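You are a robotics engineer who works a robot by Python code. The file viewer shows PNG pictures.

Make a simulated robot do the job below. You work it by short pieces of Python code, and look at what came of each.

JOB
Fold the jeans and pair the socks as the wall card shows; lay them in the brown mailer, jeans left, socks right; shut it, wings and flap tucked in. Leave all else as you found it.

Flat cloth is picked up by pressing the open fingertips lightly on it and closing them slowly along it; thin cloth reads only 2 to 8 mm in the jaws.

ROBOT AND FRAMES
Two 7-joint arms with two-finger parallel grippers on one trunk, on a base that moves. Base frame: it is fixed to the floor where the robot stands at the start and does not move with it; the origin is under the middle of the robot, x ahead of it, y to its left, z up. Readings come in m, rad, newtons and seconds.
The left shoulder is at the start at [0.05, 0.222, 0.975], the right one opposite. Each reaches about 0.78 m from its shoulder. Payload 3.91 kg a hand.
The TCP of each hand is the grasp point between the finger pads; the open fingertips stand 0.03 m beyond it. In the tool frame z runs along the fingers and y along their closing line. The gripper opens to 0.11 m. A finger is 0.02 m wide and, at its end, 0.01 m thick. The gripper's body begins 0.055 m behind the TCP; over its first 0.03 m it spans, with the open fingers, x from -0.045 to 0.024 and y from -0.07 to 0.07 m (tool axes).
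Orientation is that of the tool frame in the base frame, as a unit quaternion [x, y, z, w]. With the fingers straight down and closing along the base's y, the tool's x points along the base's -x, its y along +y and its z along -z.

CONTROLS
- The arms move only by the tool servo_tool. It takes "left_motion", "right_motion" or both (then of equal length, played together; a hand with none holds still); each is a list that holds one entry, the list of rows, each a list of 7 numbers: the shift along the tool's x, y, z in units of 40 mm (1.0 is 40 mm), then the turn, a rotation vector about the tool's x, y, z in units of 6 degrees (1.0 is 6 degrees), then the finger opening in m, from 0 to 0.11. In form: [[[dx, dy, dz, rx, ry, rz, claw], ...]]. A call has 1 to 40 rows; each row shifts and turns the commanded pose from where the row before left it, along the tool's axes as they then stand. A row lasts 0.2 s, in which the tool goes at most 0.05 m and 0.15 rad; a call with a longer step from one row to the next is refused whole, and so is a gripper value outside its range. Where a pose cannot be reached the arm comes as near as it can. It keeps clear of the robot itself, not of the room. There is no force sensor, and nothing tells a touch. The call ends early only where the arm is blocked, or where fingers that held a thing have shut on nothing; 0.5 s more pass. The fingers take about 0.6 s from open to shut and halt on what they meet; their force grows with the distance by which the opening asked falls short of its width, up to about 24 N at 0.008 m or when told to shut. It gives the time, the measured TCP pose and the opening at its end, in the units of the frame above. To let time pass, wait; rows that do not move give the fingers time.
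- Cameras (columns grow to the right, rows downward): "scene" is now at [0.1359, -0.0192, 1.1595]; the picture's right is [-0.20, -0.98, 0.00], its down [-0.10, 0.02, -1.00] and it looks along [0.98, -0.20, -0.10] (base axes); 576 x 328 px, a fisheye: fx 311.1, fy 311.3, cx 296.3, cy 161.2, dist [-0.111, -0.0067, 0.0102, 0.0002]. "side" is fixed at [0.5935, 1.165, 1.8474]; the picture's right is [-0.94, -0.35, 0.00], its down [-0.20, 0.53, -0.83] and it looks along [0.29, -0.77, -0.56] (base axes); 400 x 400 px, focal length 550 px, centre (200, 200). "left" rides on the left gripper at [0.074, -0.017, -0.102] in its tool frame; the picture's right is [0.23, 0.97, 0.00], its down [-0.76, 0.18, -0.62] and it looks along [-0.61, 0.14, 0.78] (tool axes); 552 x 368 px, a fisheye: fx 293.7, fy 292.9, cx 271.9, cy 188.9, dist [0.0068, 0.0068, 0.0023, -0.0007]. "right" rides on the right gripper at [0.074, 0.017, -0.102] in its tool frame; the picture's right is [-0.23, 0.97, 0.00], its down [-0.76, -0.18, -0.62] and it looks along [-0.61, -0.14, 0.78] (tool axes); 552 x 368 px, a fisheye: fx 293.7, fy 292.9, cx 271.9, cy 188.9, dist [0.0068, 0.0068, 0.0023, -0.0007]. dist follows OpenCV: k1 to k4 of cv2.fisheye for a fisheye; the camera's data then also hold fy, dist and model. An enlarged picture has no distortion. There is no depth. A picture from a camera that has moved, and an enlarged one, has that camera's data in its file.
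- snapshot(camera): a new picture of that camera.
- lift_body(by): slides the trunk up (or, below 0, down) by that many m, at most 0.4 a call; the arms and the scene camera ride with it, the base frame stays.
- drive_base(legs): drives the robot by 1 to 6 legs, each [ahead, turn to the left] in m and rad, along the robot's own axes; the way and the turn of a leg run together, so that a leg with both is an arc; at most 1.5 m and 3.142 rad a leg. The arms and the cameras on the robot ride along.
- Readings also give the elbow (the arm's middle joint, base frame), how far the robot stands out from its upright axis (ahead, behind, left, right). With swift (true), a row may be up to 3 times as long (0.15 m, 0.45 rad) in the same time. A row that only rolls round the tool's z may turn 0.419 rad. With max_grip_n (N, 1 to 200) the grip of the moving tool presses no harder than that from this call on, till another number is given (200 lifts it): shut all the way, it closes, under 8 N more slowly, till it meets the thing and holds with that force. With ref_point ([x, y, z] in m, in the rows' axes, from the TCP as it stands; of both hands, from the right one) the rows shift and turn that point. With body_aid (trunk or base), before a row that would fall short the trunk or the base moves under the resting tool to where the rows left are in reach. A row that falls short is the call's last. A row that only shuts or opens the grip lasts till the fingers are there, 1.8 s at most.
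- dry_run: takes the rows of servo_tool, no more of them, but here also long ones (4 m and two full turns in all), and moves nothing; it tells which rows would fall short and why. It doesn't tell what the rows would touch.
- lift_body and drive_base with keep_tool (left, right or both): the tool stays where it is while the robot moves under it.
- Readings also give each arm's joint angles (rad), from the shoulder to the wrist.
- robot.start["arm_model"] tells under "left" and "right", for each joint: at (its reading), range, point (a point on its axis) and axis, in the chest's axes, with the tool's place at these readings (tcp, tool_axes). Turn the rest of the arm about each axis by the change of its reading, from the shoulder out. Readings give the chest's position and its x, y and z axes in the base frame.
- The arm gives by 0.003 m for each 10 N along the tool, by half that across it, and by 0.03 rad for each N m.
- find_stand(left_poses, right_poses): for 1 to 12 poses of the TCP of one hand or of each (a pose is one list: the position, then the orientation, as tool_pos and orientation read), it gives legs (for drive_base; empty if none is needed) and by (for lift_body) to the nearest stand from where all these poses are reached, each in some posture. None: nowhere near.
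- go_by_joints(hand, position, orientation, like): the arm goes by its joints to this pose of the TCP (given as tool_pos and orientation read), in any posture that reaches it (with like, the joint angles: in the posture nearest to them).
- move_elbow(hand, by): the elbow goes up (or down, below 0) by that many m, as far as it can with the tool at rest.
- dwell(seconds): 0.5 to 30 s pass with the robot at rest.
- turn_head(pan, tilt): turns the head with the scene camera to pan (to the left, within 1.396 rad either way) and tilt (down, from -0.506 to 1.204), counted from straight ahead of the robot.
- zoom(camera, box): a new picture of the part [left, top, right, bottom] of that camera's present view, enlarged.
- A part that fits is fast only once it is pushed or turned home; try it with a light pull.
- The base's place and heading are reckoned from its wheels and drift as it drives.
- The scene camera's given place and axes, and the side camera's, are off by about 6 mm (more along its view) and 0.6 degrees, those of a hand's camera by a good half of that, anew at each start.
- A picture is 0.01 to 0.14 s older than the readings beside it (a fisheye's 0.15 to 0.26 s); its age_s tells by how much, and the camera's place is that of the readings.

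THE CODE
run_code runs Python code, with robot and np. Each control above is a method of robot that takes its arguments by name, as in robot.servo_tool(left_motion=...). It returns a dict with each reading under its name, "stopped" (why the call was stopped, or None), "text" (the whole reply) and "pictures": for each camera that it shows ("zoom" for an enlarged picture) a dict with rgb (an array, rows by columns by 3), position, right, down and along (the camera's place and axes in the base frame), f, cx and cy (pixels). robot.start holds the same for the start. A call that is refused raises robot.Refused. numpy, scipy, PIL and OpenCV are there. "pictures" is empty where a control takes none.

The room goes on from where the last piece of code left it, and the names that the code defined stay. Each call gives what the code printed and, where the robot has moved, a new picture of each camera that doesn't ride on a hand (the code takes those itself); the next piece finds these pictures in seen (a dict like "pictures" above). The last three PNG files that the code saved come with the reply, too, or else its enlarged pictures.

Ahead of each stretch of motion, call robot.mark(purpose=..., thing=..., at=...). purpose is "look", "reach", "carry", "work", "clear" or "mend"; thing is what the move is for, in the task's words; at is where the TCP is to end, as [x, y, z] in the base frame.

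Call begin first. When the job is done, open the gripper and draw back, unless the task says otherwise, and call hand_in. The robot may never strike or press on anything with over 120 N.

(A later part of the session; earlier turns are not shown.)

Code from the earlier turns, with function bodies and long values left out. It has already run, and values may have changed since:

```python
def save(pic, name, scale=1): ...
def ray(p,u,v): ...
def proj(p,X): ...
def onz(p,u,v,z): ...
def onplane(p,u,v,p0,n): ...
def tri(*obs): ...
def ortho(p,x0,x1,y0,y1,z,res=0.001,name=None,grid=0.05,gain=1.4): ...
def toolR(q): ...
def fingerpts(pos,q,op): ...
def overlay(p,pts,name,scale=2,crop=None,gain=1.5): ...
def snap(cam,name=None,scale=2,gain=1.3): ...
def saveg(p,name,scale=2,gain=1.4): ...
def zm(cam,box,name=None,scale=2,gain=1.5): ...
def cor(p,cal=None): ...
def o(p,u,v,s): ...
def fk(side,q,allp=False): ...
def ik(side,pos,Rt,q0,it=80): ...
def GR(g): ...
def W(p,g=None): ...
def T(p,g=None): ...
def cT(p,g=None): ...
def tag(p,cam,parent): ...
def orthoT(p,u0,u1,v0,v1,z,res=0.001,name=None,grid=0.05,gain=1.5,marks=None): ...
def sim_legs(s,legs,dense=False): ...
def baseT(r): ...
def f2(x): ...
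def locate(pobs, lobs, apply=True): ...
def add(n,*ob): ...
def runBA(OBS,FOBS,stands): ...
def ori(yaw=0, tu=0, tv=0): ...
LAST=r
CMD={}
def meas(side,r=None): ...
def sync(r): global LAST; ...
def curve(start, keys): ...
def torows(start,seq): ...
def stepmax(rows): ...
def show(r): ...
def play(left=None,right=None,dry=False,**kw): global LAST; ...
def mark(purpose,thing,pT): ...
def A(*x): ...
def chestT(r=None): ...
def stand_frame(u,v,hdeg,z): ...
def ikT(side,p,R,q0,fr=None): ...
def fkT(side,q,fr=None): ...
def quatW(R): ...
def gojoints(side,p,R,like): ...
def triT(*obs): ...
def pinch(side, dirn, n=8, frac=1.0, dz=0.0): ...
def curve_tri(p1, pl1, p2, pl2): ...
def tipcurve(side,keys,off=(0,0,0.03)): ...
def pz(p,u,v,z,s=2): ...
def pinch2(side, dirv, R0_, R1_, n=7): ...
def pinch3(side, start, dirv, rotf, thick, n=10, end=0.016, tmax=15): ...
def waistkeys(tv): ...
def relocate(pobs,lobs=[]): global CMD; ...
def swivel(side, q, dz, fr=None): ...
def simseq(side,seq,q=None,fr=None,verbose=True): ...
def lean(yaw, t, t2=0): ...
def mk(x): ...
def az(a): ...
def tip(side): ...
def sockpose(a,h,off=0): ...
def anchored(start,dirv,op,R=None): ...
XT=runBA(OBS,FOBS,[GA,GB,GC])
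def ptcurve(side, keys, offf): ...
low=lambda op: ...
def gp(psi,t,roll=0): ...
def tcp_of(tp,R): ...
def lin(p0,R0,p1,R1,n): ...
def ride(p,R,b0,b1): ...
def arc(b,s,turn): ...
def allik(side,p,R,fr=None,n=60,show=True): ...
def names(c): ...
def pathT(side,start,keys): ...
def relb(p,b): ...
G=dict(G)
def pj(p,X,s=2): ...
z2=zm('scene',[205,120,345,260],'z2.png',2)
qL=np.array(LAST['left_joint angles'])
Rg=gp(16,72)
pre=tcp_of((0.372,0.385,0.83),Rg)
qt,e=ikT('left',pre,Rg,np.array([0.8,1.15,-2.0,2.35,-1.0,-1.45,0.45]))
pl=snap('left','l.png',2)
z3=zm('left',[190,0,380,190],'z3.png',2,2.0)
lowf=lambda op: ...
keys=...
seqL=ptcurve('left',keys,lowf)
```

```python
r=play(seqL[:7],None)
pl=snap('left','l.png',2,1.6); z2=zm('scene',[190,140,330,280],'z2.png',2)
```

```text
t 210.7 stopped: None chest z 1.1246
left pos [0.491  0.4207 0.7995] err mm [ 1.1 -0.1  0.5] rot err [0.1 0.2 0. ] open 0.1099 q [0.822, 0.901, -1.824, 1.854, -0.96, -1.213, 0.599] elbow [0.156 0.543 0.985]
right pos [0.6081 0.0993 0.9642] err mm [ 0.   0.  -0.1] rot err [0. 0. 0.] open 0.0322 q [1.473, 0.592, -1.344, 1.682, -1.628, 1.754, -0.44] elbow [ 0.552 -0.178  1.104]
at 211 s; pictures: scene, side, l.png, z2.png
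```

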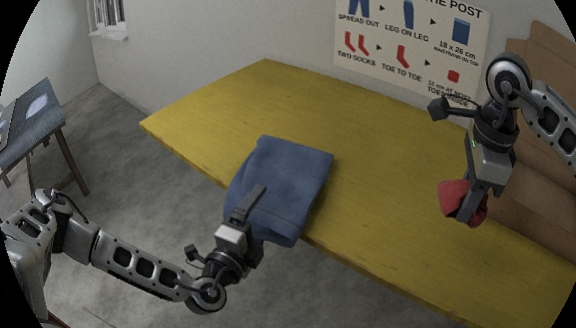

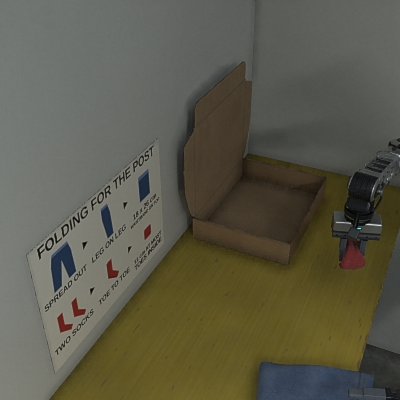

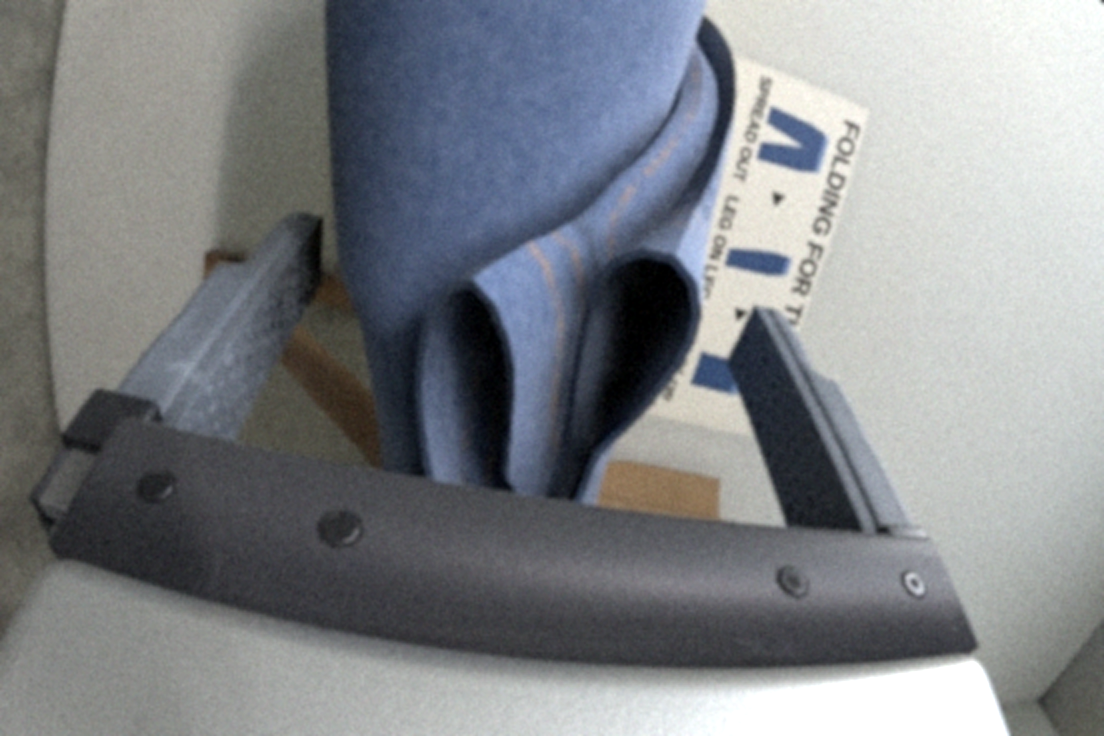

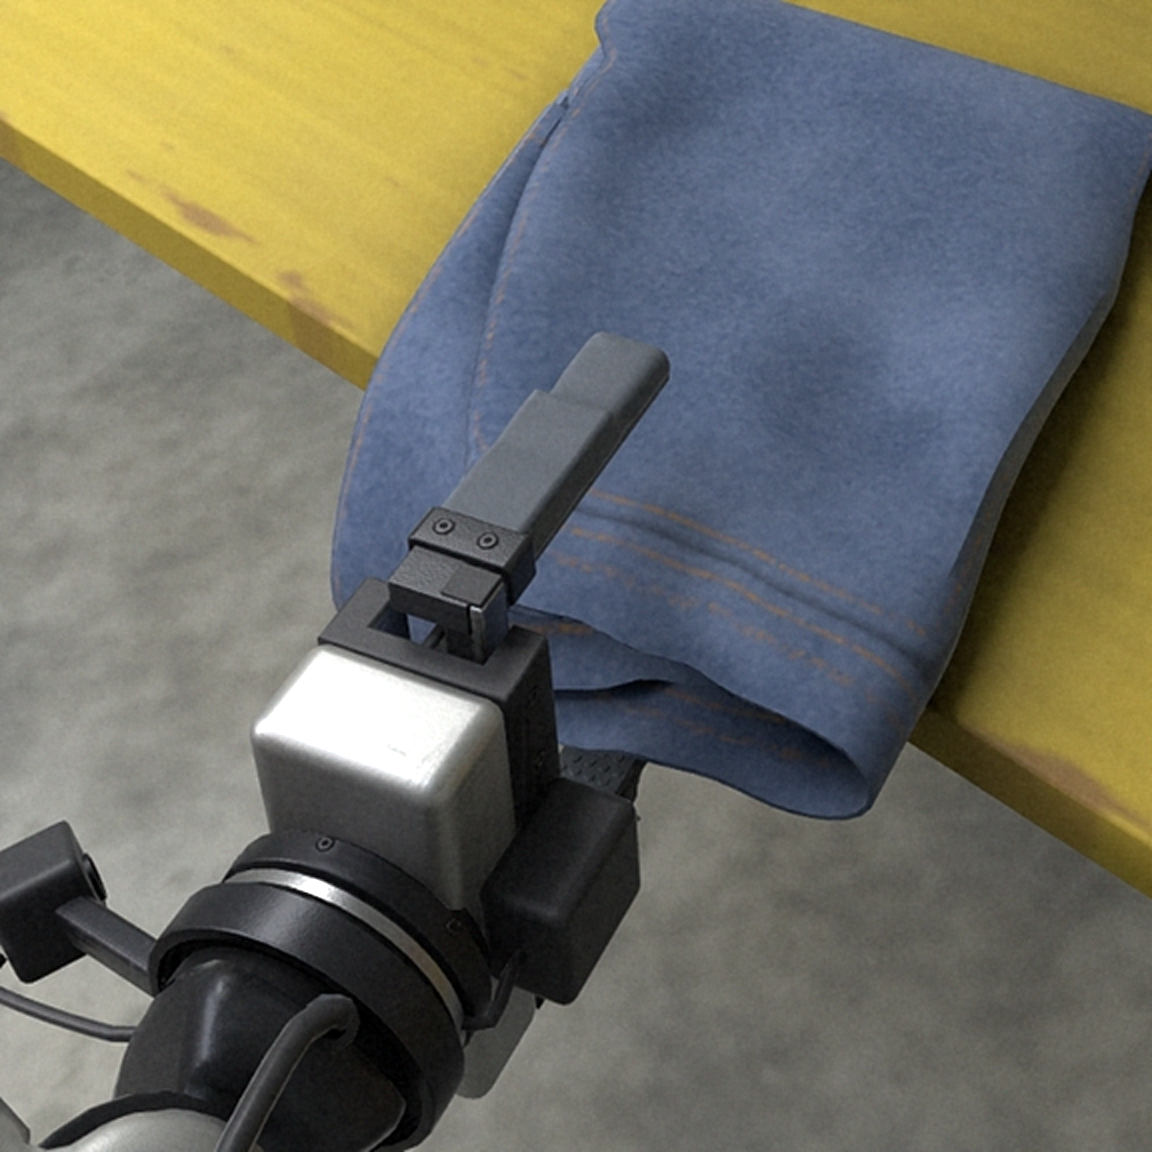

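```python
keys=[(2,A(0.512,0.4275,0.759),gp(16,85),0.10),(4,A(0.505,0.4255,0.781),gp(16,83),0.08),(6,A(0.502,0.4245,0.798),gp(16,82),0.056),(9,A(0.502,0.4245,0.802),gp(16,82),0.024)]
seqL=ptcurve('left',keys,lowf)
seqL.append((seqL[-1][0],seqL[-1][1],0.0))
r=play(seqL,None)
pl=snap('left','l.png',2,1.6); z2=zm('scene',[190,130,330,270],'z2.png',2)
```

```text
t 213.7 stopped: None chest z 1.1246
left pos [0.4749 0.4168 0.818 ] err mm [-0.2  0.1 -0.1] rot err [-0.   0.4  0.1] open 0.0155 q [0.838, 0.981, -1.806, 2.005, -0.866, -1.197, 0.496] elbow [0.14  0.554 1.   ]
right pos [0.6081 0.0993 0.9642] err mm [ 0.   0.  -0.1] rot err [0. 0. 0.] open 0.0322 q [1.473, 0.592, -1.344, 1.682, -1.628, 1.754, -0.44] elbow [ 0.552 -0.178  1.104]
at 214 s; pictures: scene, side, l.png, z2.png
```

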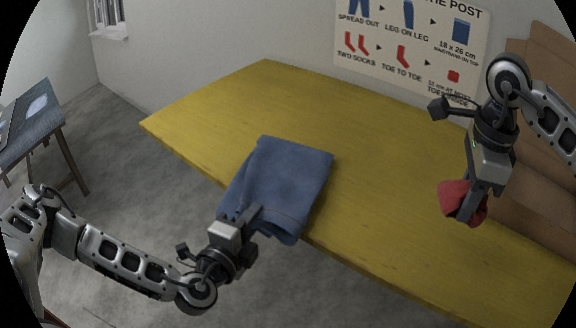

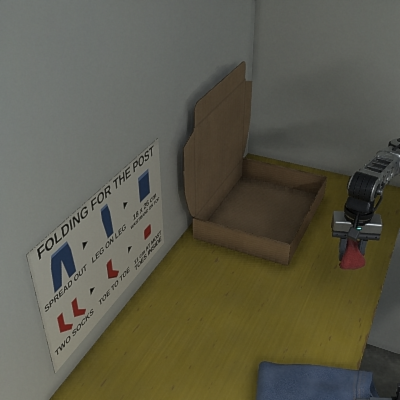

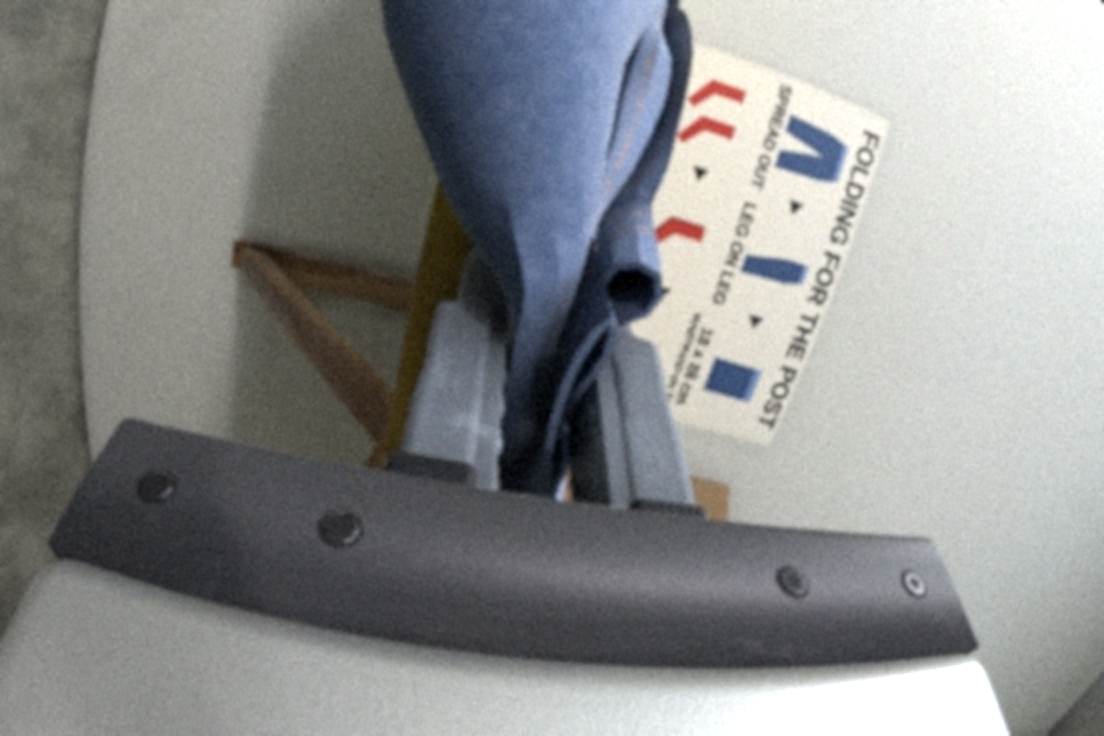

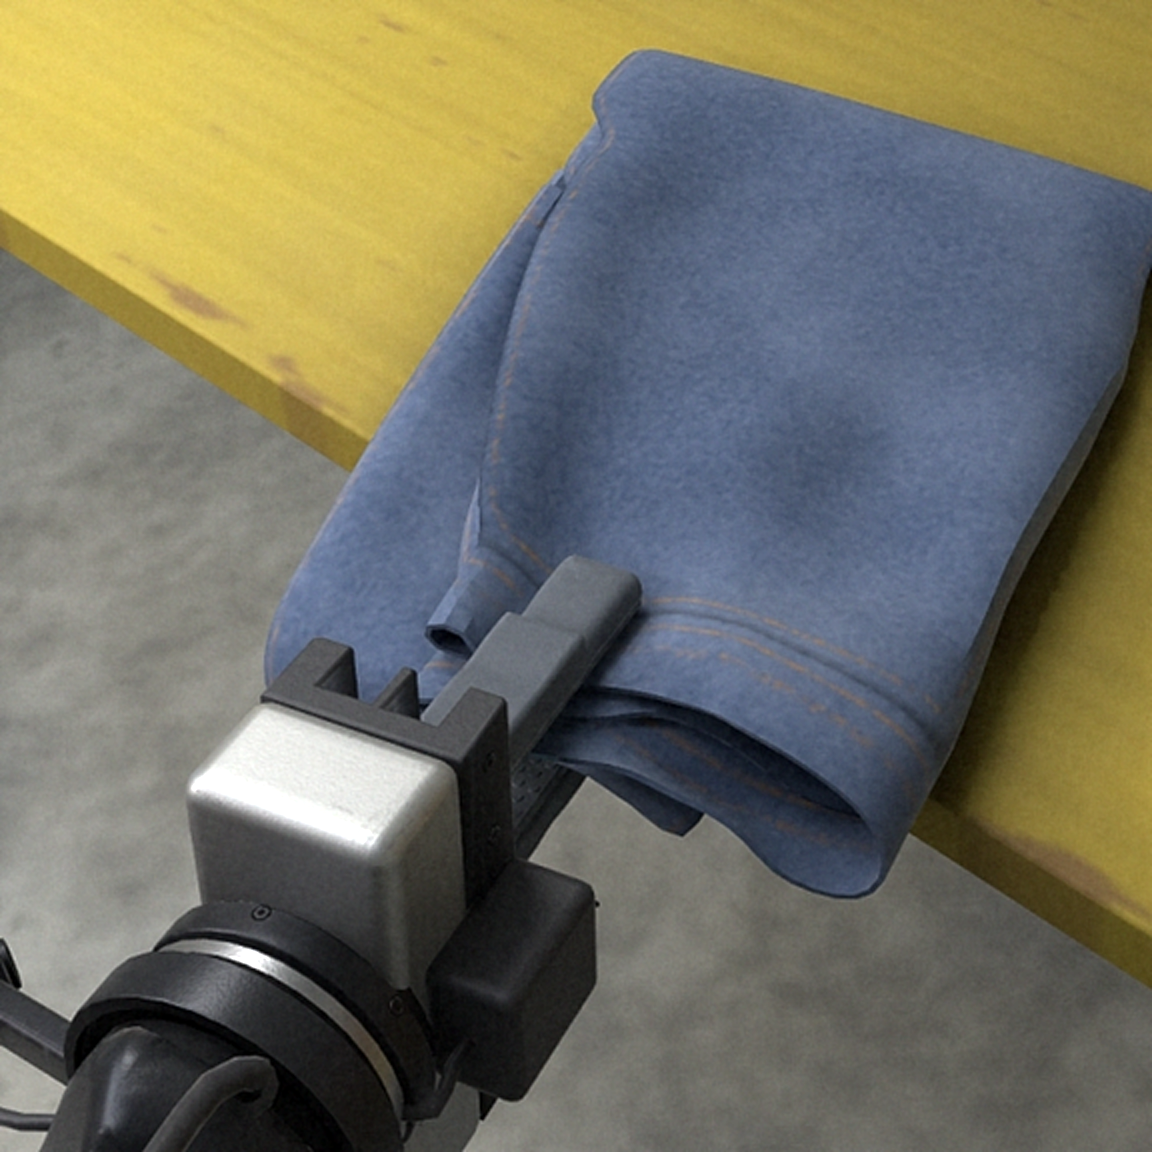

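```python
seqL=tipcurve('left',[(5,A(0.53,0.432,0.90),gp(16,68),0.0),(9,A(0.572,0.437,1.0),gp(17,55),0.0),(13,A(0.586,0.41,1.10),gp(19,49),0.0),(16,A(0.586,0.385,1.14),gp(21,48),0.0)])
simseq('left',seqL)
mark('carry','jeans',(0.83,-0.093,0.855))
r=play(seqL,None)
ps=snap('scene','s.png',2); pd=snap('side','d.png',2)
```

```text
left max err 0.0001 elbow vmin 0.532 elbow z 1.00..1.20 end elbow [0.249 0.532 1.203] 
   qmin [ 0.85  0.7  -1.8   1.9  -0.83 -1.54 -0.43] qmax [ 1.89  1.1  -1.4   2.26  1.15 -1.08  0.47]
t 217.6 stopped: None chest z 1.1235
left pos [0.5661 0.3767 1.1598] err mm [ 0.9 -0.3 -0.3] rot err [ 0.2 -0.1 -0.2] open 0.0152 q [1.902, 0.702, -1.408, 1.901, 1.15, -1.532, -0.398] elbow [0.248 0.531 1.205]
right pos [0.6082 0.0996 0.9642] err mm [ 0.1  0.3 -0.1] rot err [0.  0.  0.1] open 0.0322 q [1.475, 0.592, -1.342, 1.682, -1.627, 1.756, -0.44] elbow [ 0.552 -0.178  1.103]
at 218 s; pictures: scene, side, s.png, d.png
```

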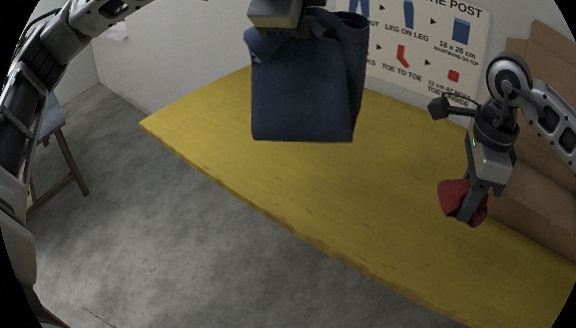

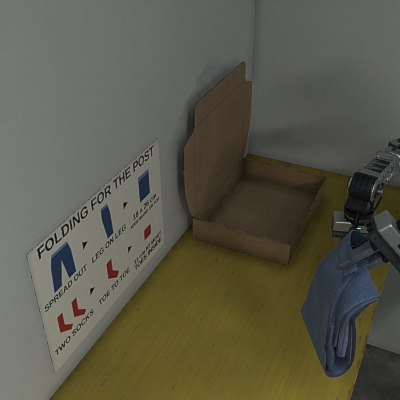

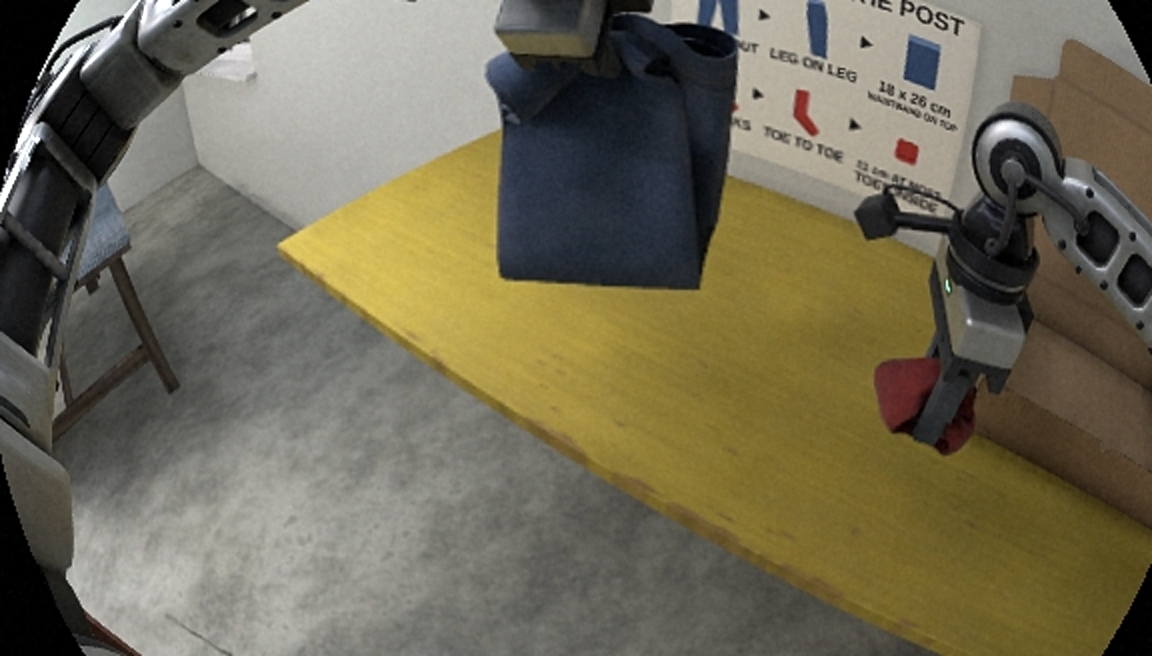

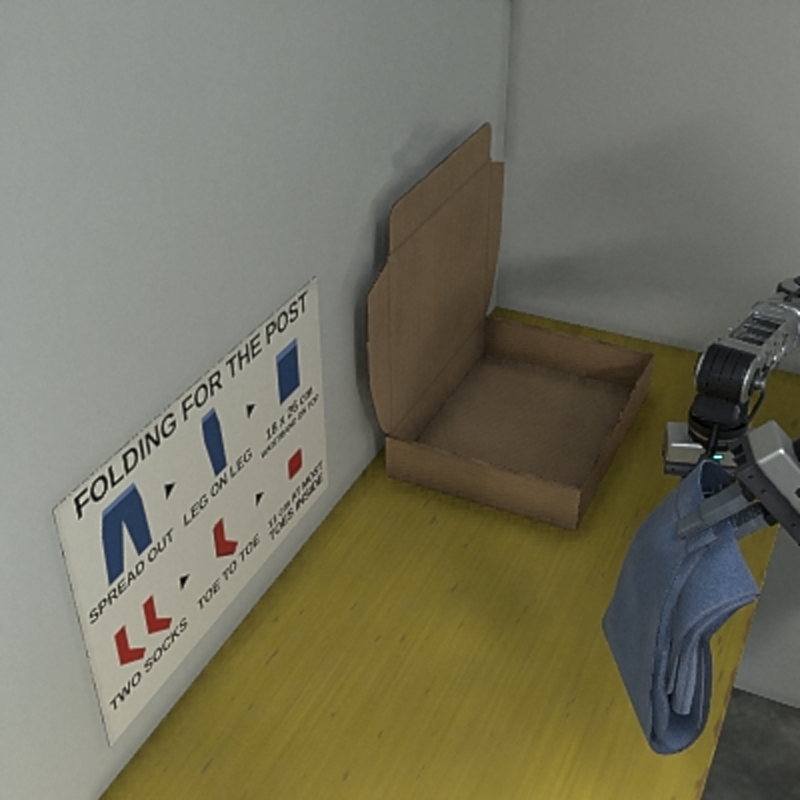

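```python
cL=triT(o(ps,501,278,2),o(pd,665,754,2)); cR=triT(o(ps,700,289,2),o(pd,604,622,2)); print(cL,cR,tip('left'))
b=baseT(LAST); Bc=A(b[0],b[1],np.degrees(b[2]))
Ba=arc(Bc,0.08,-52); Bb=arc(Ba,0.157,52-Bc[2]); print(Bc,Ba,Bb)
assert min(cL[0][2],cR[0][2])>0.895
r=robot.drive_base(legs=[[0.08,float(np.radians(-52))],[0.157,float(np.radians(52-Bc[2]))]])
G=dict(G); sync(r); print(r['stopped'], baseT(LAST), np.degrees(baseT(LAST)[2]))
ps=snap('scene','s.png',2); pd=snap('side','d.png',2)
```

```text
(array([0.5533, 0.4746, 0.9307]), [0.0053, 0.0053]) (array([0.6596, 0.3273, 0.9261]), [0.0091, 0.0091]) [0.586 0.385 1.14 ]
[ 0.1351  0.0588 20.8928] [  0.2121   0.052  -31.1072] [0.3615 0.0104 0.    ]
None [0.3582 0.0159 0.0146] 0.8393228915703854
at 229 s; pictures: scene, side, s.png, d.png
```

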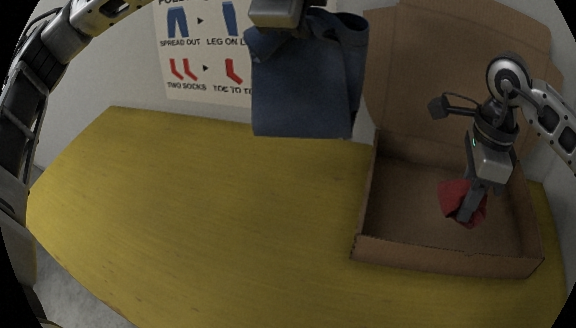

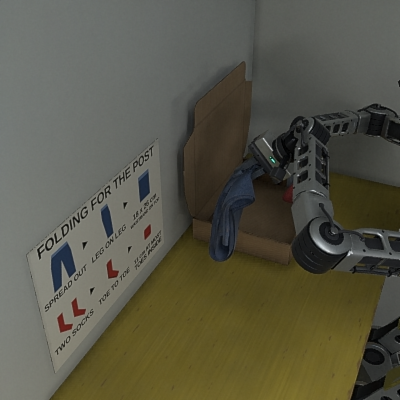

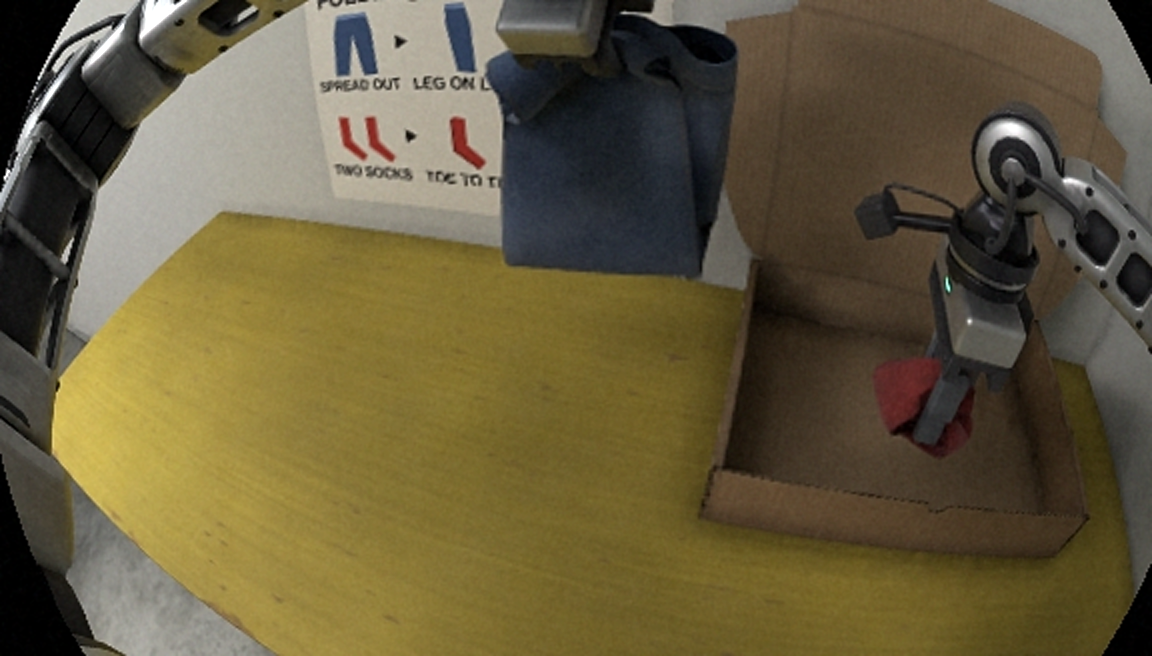

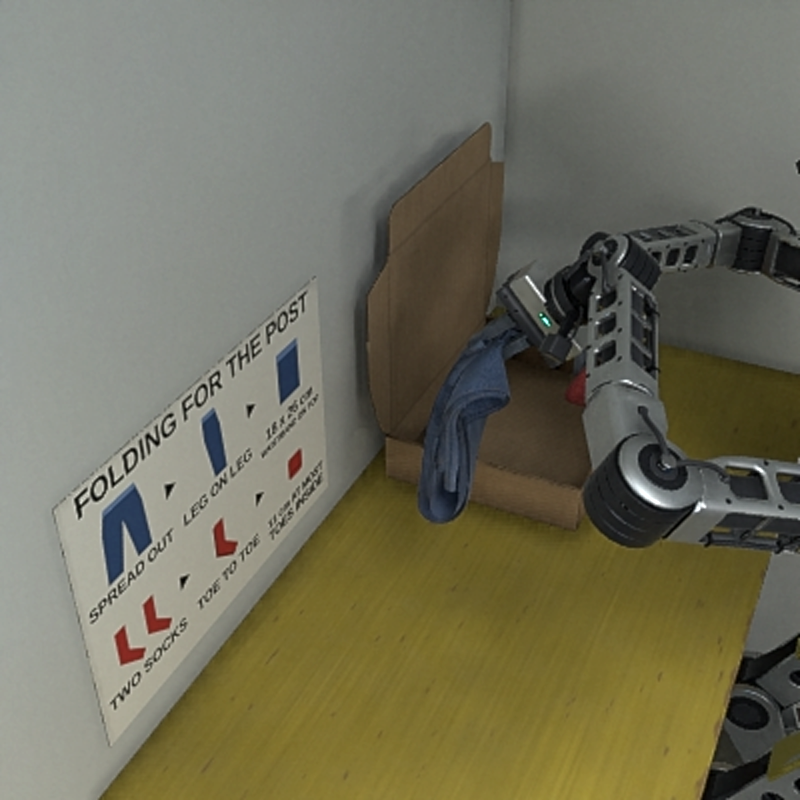

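```python
za=zm('scene',[330,110,440,275],'za.png',2,1.8)
zb=zm('scene',[470,190,570,290],'zb.png',2,1.8)
zc=zm('scene',[150,0,260,110],'zc.png',2)
for n in ['FLtop','FLbot','BLtop']: print(n,pj(za,XT[n]))
for n in ['FRtop']: print(n,pj(zb,XT[n]))
for n in ['cardBL','ar1','ar3']: print(n,pj(zc,XT[n]))
```

```text
FLtop [[356.9 807. ]]
FLbot [[317.4 972.1]]
BLtop [[476.9 150.9]]
FRtop [[657.3 626.6]]
cardBL [[ 405.3 1024.2]]
ar1 [[656.  353.5]]
ar3 [[745.7 803.9]]
at 232 s; pictures: za.png, zb.png, zc.png
```

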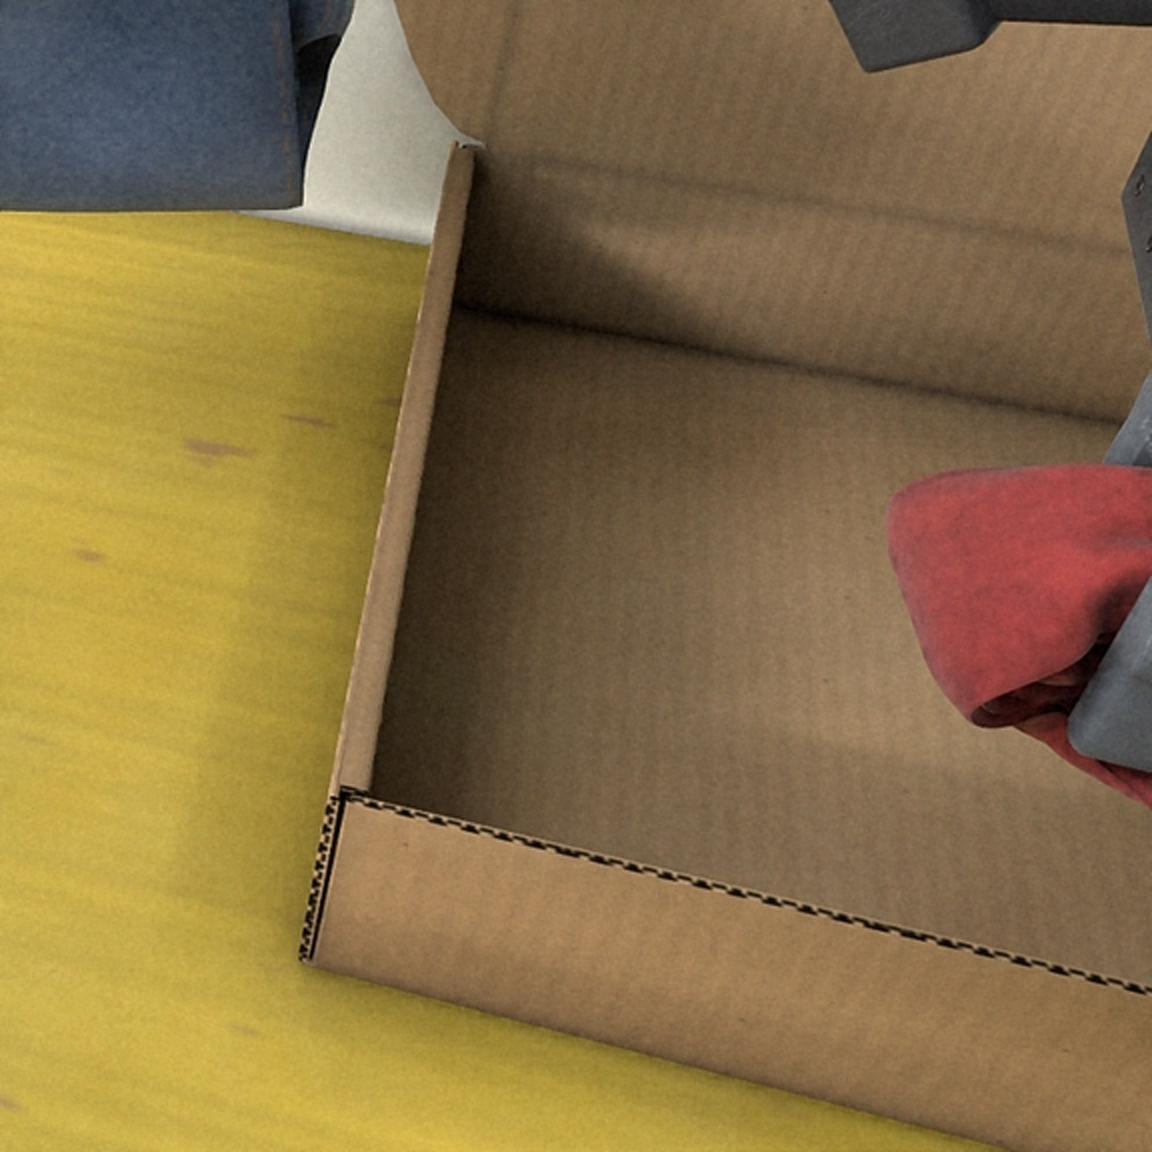

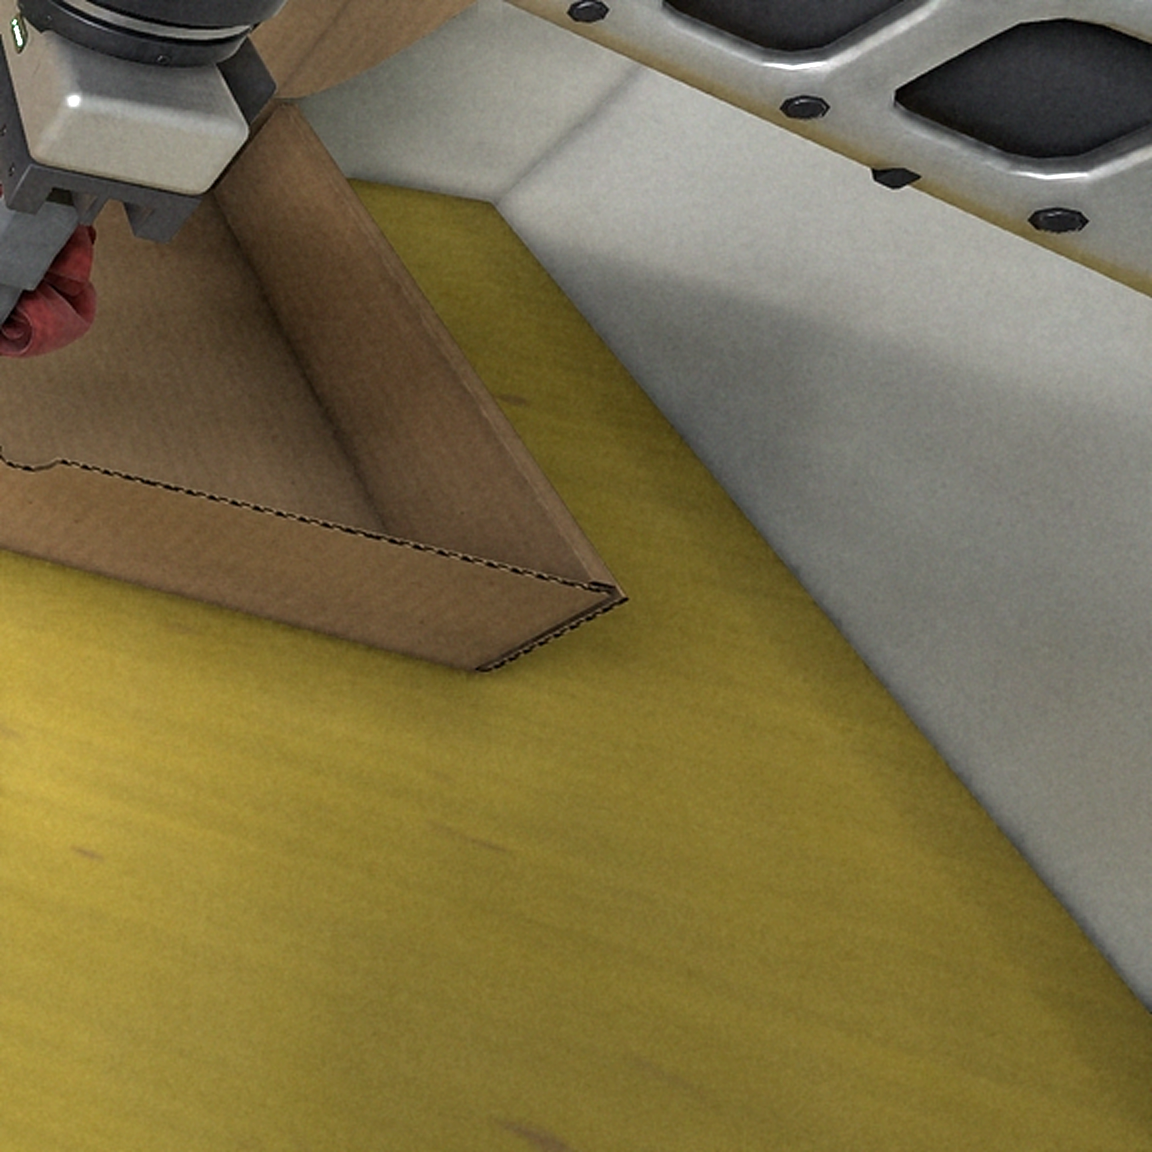

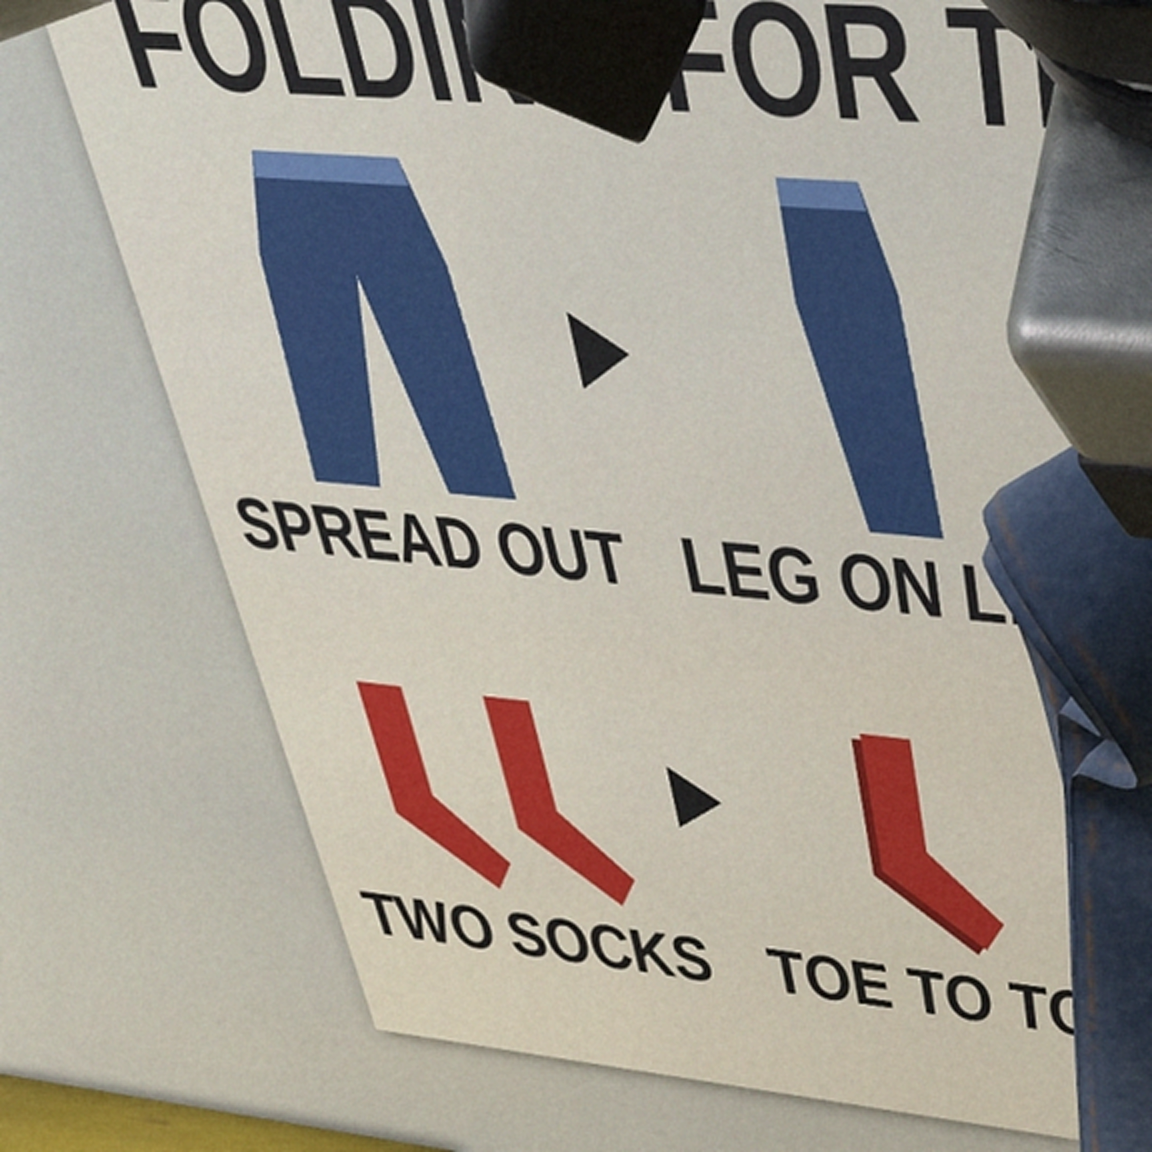

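```python
ob=[(za,'FLtop',329,797),(za,'FLbot',300,961),(za,'BLtop',455,144),(zb,'FRtop',628,600),(zc,'cardBL',376,1029),(zc,'ar1',629,354),(zc,'ar3',721,802)]
relocate([(p_,x_/2,y_/2,XT[n]) for p_,n,x_,y_ in ob])
for p_,n,x_,y_ in ob: print(n,pj(p_,XT[n]),x_,y_)
print('tipL',tip('left'),'tipR',tip('right'), LAST['left_joint angles'], LAST['right_joint angles'])
ps=snap('scene','s.png',2); pd=snap('side','d.png',2); zd=zm('side',[185,130,325,270],'zd.png',2)
```

```text
th -3.8193087654949203 t [ 0.0465 -0.0179] res mm [-1.4  2.4 -0.4  0.5  0.  -0.1  1.5 -0.4 -1.6 -0.6 -0.1 -1.7  1.9 -0. ]
base [0.3555 0.0164 0.0027]
FLtop [[339.5 794.4]] 329 797
FLbot [[301.9 959.8]] 300 961
BLtop [[454.6 143.7]] 455 144
FRtop [[628.6 603.2]] 628 600
cardBL [[ 378.1 1026.9]] 376 1029
ar1 [[625.2 353.7]] 629 354
ar3 [[718.5 804.2]] 721 802
tipL [0.8949 0.1614 1.1401] tipR [ 0.8152 -0.1127  0.9345] [1.902, 0.698, -1.407, 1.899, 1.152, -1.541, -0.393] [1.477, 0.59, -1.342, 1.677, -1.623, 1.759, -0.442]
at 232 s; pictures: s.png, d.png, zd.png
```

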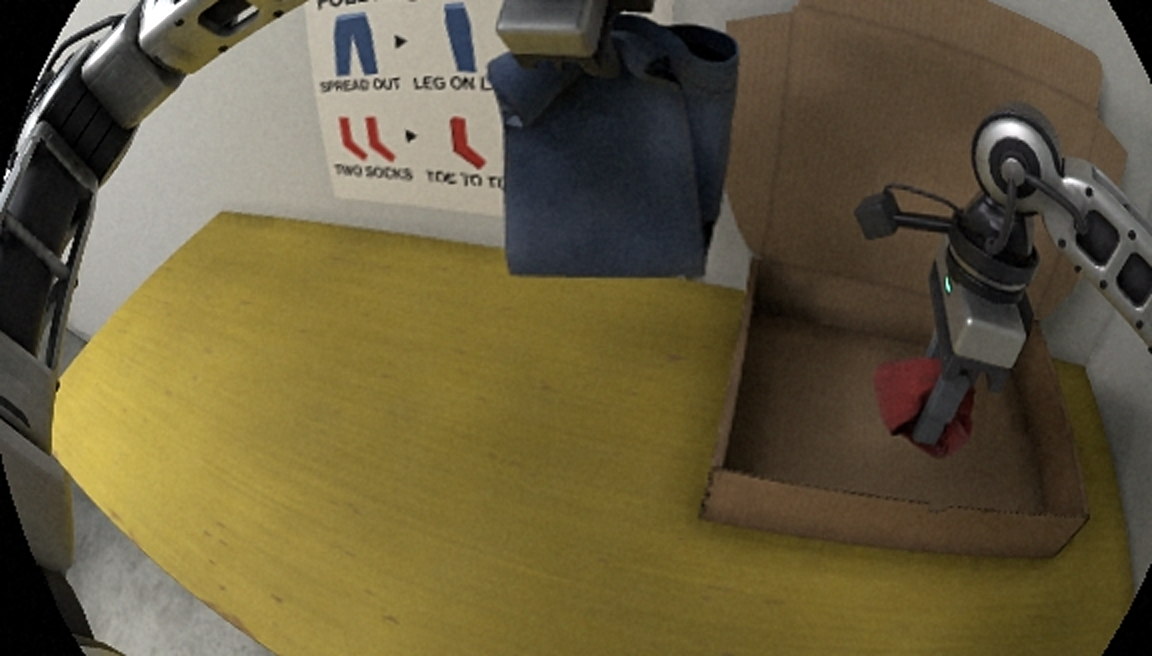

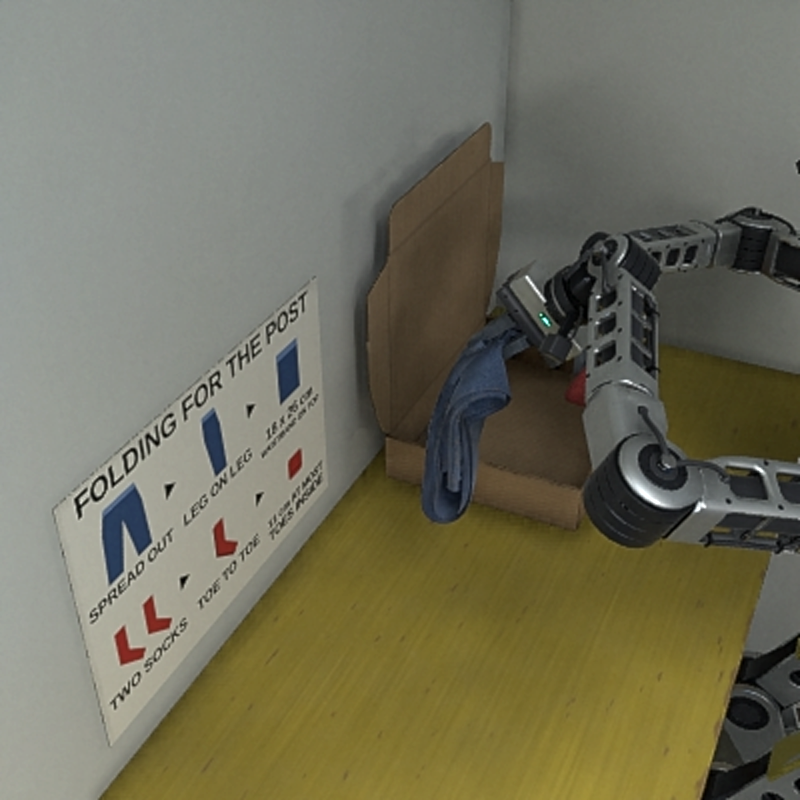

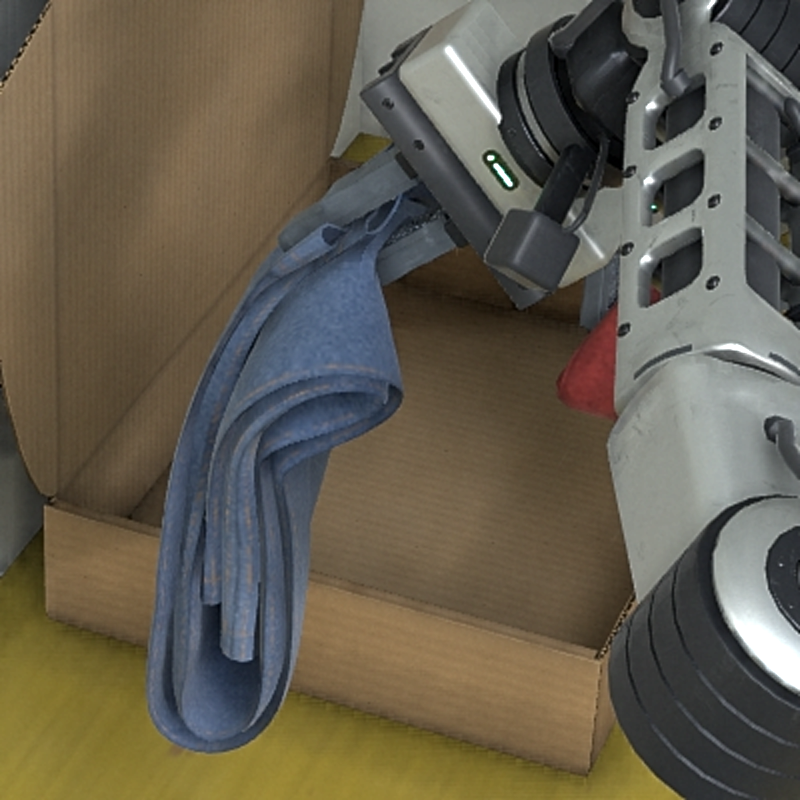

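```python
c=triT(o(ps,513,275,2),o(zd,215,752,2)); print(c, c[0]-tip('left'))
for zz in (c[0][2],c[0][2]+0.006): print(pz(ps,513,275,zz)-tip('left'),pz(ps,701,278,zz)-tip('left'))
print('hem corner',triT(o(ps,515,122,2),o(zd,402,398,2))[0]-tip('left'))
print('waist right',onplane(cT(ps),738/2,45/2,A(0.895,0,0),A(1,0,0))-tip('left'))
print(CMD['left'][1].as_matrix().round(3))
```

```text
(array([0.8945, 0.2489, 0.9348]), [0.0014, 0.0014]) [-0.0004  0.0875 -0.2053]
[-0.0026  0.0874 -0.2053] [ 0.0422 -0.0727 -0.2053]
[-0.0102  0.0835 -0.1993] [ 0.0337 -0.0735 -0.1993]
hem corner [-0.0628  0.0436 -0.0286]
waist right [ 0.0001 -0.0876  0.0194]
[[-0.011  0.669  0.743]
 [ 1.     0.004  0.011]
 [ 0.004  0.743 -0.669]]
at 232 s; pictures: none, as the robot has not moved
```

```python
seqL=tipcurve('left',[(5,A(0.93,0.03,1.135),gp(-3,50),0.0),(10,A(0.985,-0.075,1.11),gp(-5,50),0.0),(15,A(1.0,-0.087,1.025),gp(-5,50),0.0)])
seqR=tipcurve('right',[(7,A(0.90,-0.285,0.935),ori(-90,4,0),0.034),(15,A(0.90,-0.285,0.935),ori(-90,4,0),0.034)])
print(np.array([s_[0]+s_[1].apply([0,0,0.03]) for s_ in seqL]).round(3))
qa=simseq('left',seqL); simseq('right',seqR)
lay=pathT('left',seqL[-1],[(3,A(0.985,-0.087,0.995),gp(-4,50),0),(7,A(0.93,-0.087,0.95),gp(-2,48),0),(11,A(0.882,-0.087,0.89),gp(0,40),0),(15,A(0.862,-0.087,0.835),gp(0,30),0),(21,A(0.837,-0.087,0.835),gp(0,0),0.06),(25,A(0.837,-0.087,0.92),gp(0,0),0.06)])
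simseq('left',lay,qa)
play(seqL,seqR,dry=True)
```

```text
[[ 0.897  0.151  1.14 ]
 [ 0.903  0.126  1.139]
 [ 0.911  0.093  1.138]
 [ 0.921  0.059  1.137]
 [ 0.93   0.03   1.135]
 [ 0.94   0.005  1.133]
 [ 0.953 -0.022  1.129]
 [ 0.966 -0.046  1.124]
 [ 0.978 -0.065  1.117]
 [ 0.985 -0.075  1.11 ]
 [ 0.99  -0.079  1.096]
 [ 0.994 -0.082  1.075]
 [ 0.997 -0.085  1.051]
 [ 0.999 -0.086  1.033]
 [ 1.    -0.087  1.025]]
left max err 0.0001 elbow vmin 0.182 elbow z 1.16..1.22 end elbow [0.696 0.182 1.158] 
   qmin [ 1.69 -0.13 -1.6   1.02  0.9  -1.54 -0.45] qmax [ 1.9   0.67 -1.41  1.89  1.14 -1.2  -0.32]
right max err 0.0001 elbow vmin -0.407 elbow z 1.10..1.11 end elbow [ 0.626 -0.407  1.11 ] 
   qmin [ 1.48  0.61 -1.34  1.33 -1.7   1.67 -1.07] qmax [ 1.49  0.81 -1.33  1.67 -1.63  1.76 -0.47]
left max err 0.0002 elbow vmin 0.160 elbow z 1.07..1.16 end elbow [0.693 0.162 1.115] 
   qmin [ 1.39 -0.21 -1.73  0.89  0.78 -1.67 -0.47] qmax [ 1.68 -0.08 -1.43  1.41  1.45 -1.21  0.04]
{'left_motion': (np.float64(0.0353), np.float64(0.02)), 'right_motion': (np.float64(0.0407), np.float64(0.02))}
every row is in reach
at 232 s; pictures: scene, side
```

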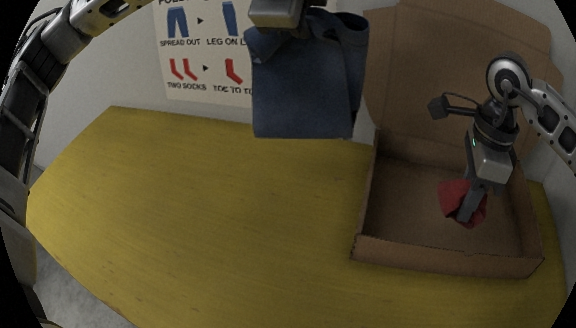

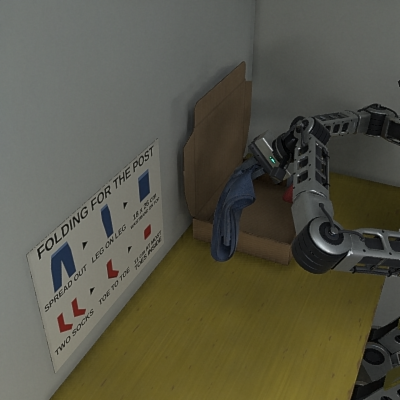

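```python
mark('carry','jeans',(0.847,-0.087,0.861))
r=play(seqL,seqR)
r2=robot.turn_head(pan=-0.28,tilt=0.66); LAST.update({k:v for k,v in r2.items() if k!='pictures'})
ps=snap('scene','s.png',2); zd=zm('side',[175,130,315,270],'zd.png',2); pl=snap('left','l.png',2,1.6)
```

```text
t 236.3 stopped: None chest z 1.1231
left pos [ 0.9771 -0.0848  1.0446] err mm [-0.   0.2  0.3] rot err [-0.1  0.4  0.2] open 0.0152 q [1.691, -0.133, -1.597, 1.019, 0.901, -1.21, -0.363] elbow [0.696 0.182 1.158]
right pos [ 0.8983 -0.2848  0.9646] err mm [ 0.4  0.2 -0.3] rot err [0.  0.2 0.2] open 0.0322 q [1.485, 0.812, -1.323, 1.33, -1.703, 1.676, -1.072] elbow [ 0.627 -0.406  1.109]
at 238 s; pictures: scene, side, s.png, zd.png, l.png
```

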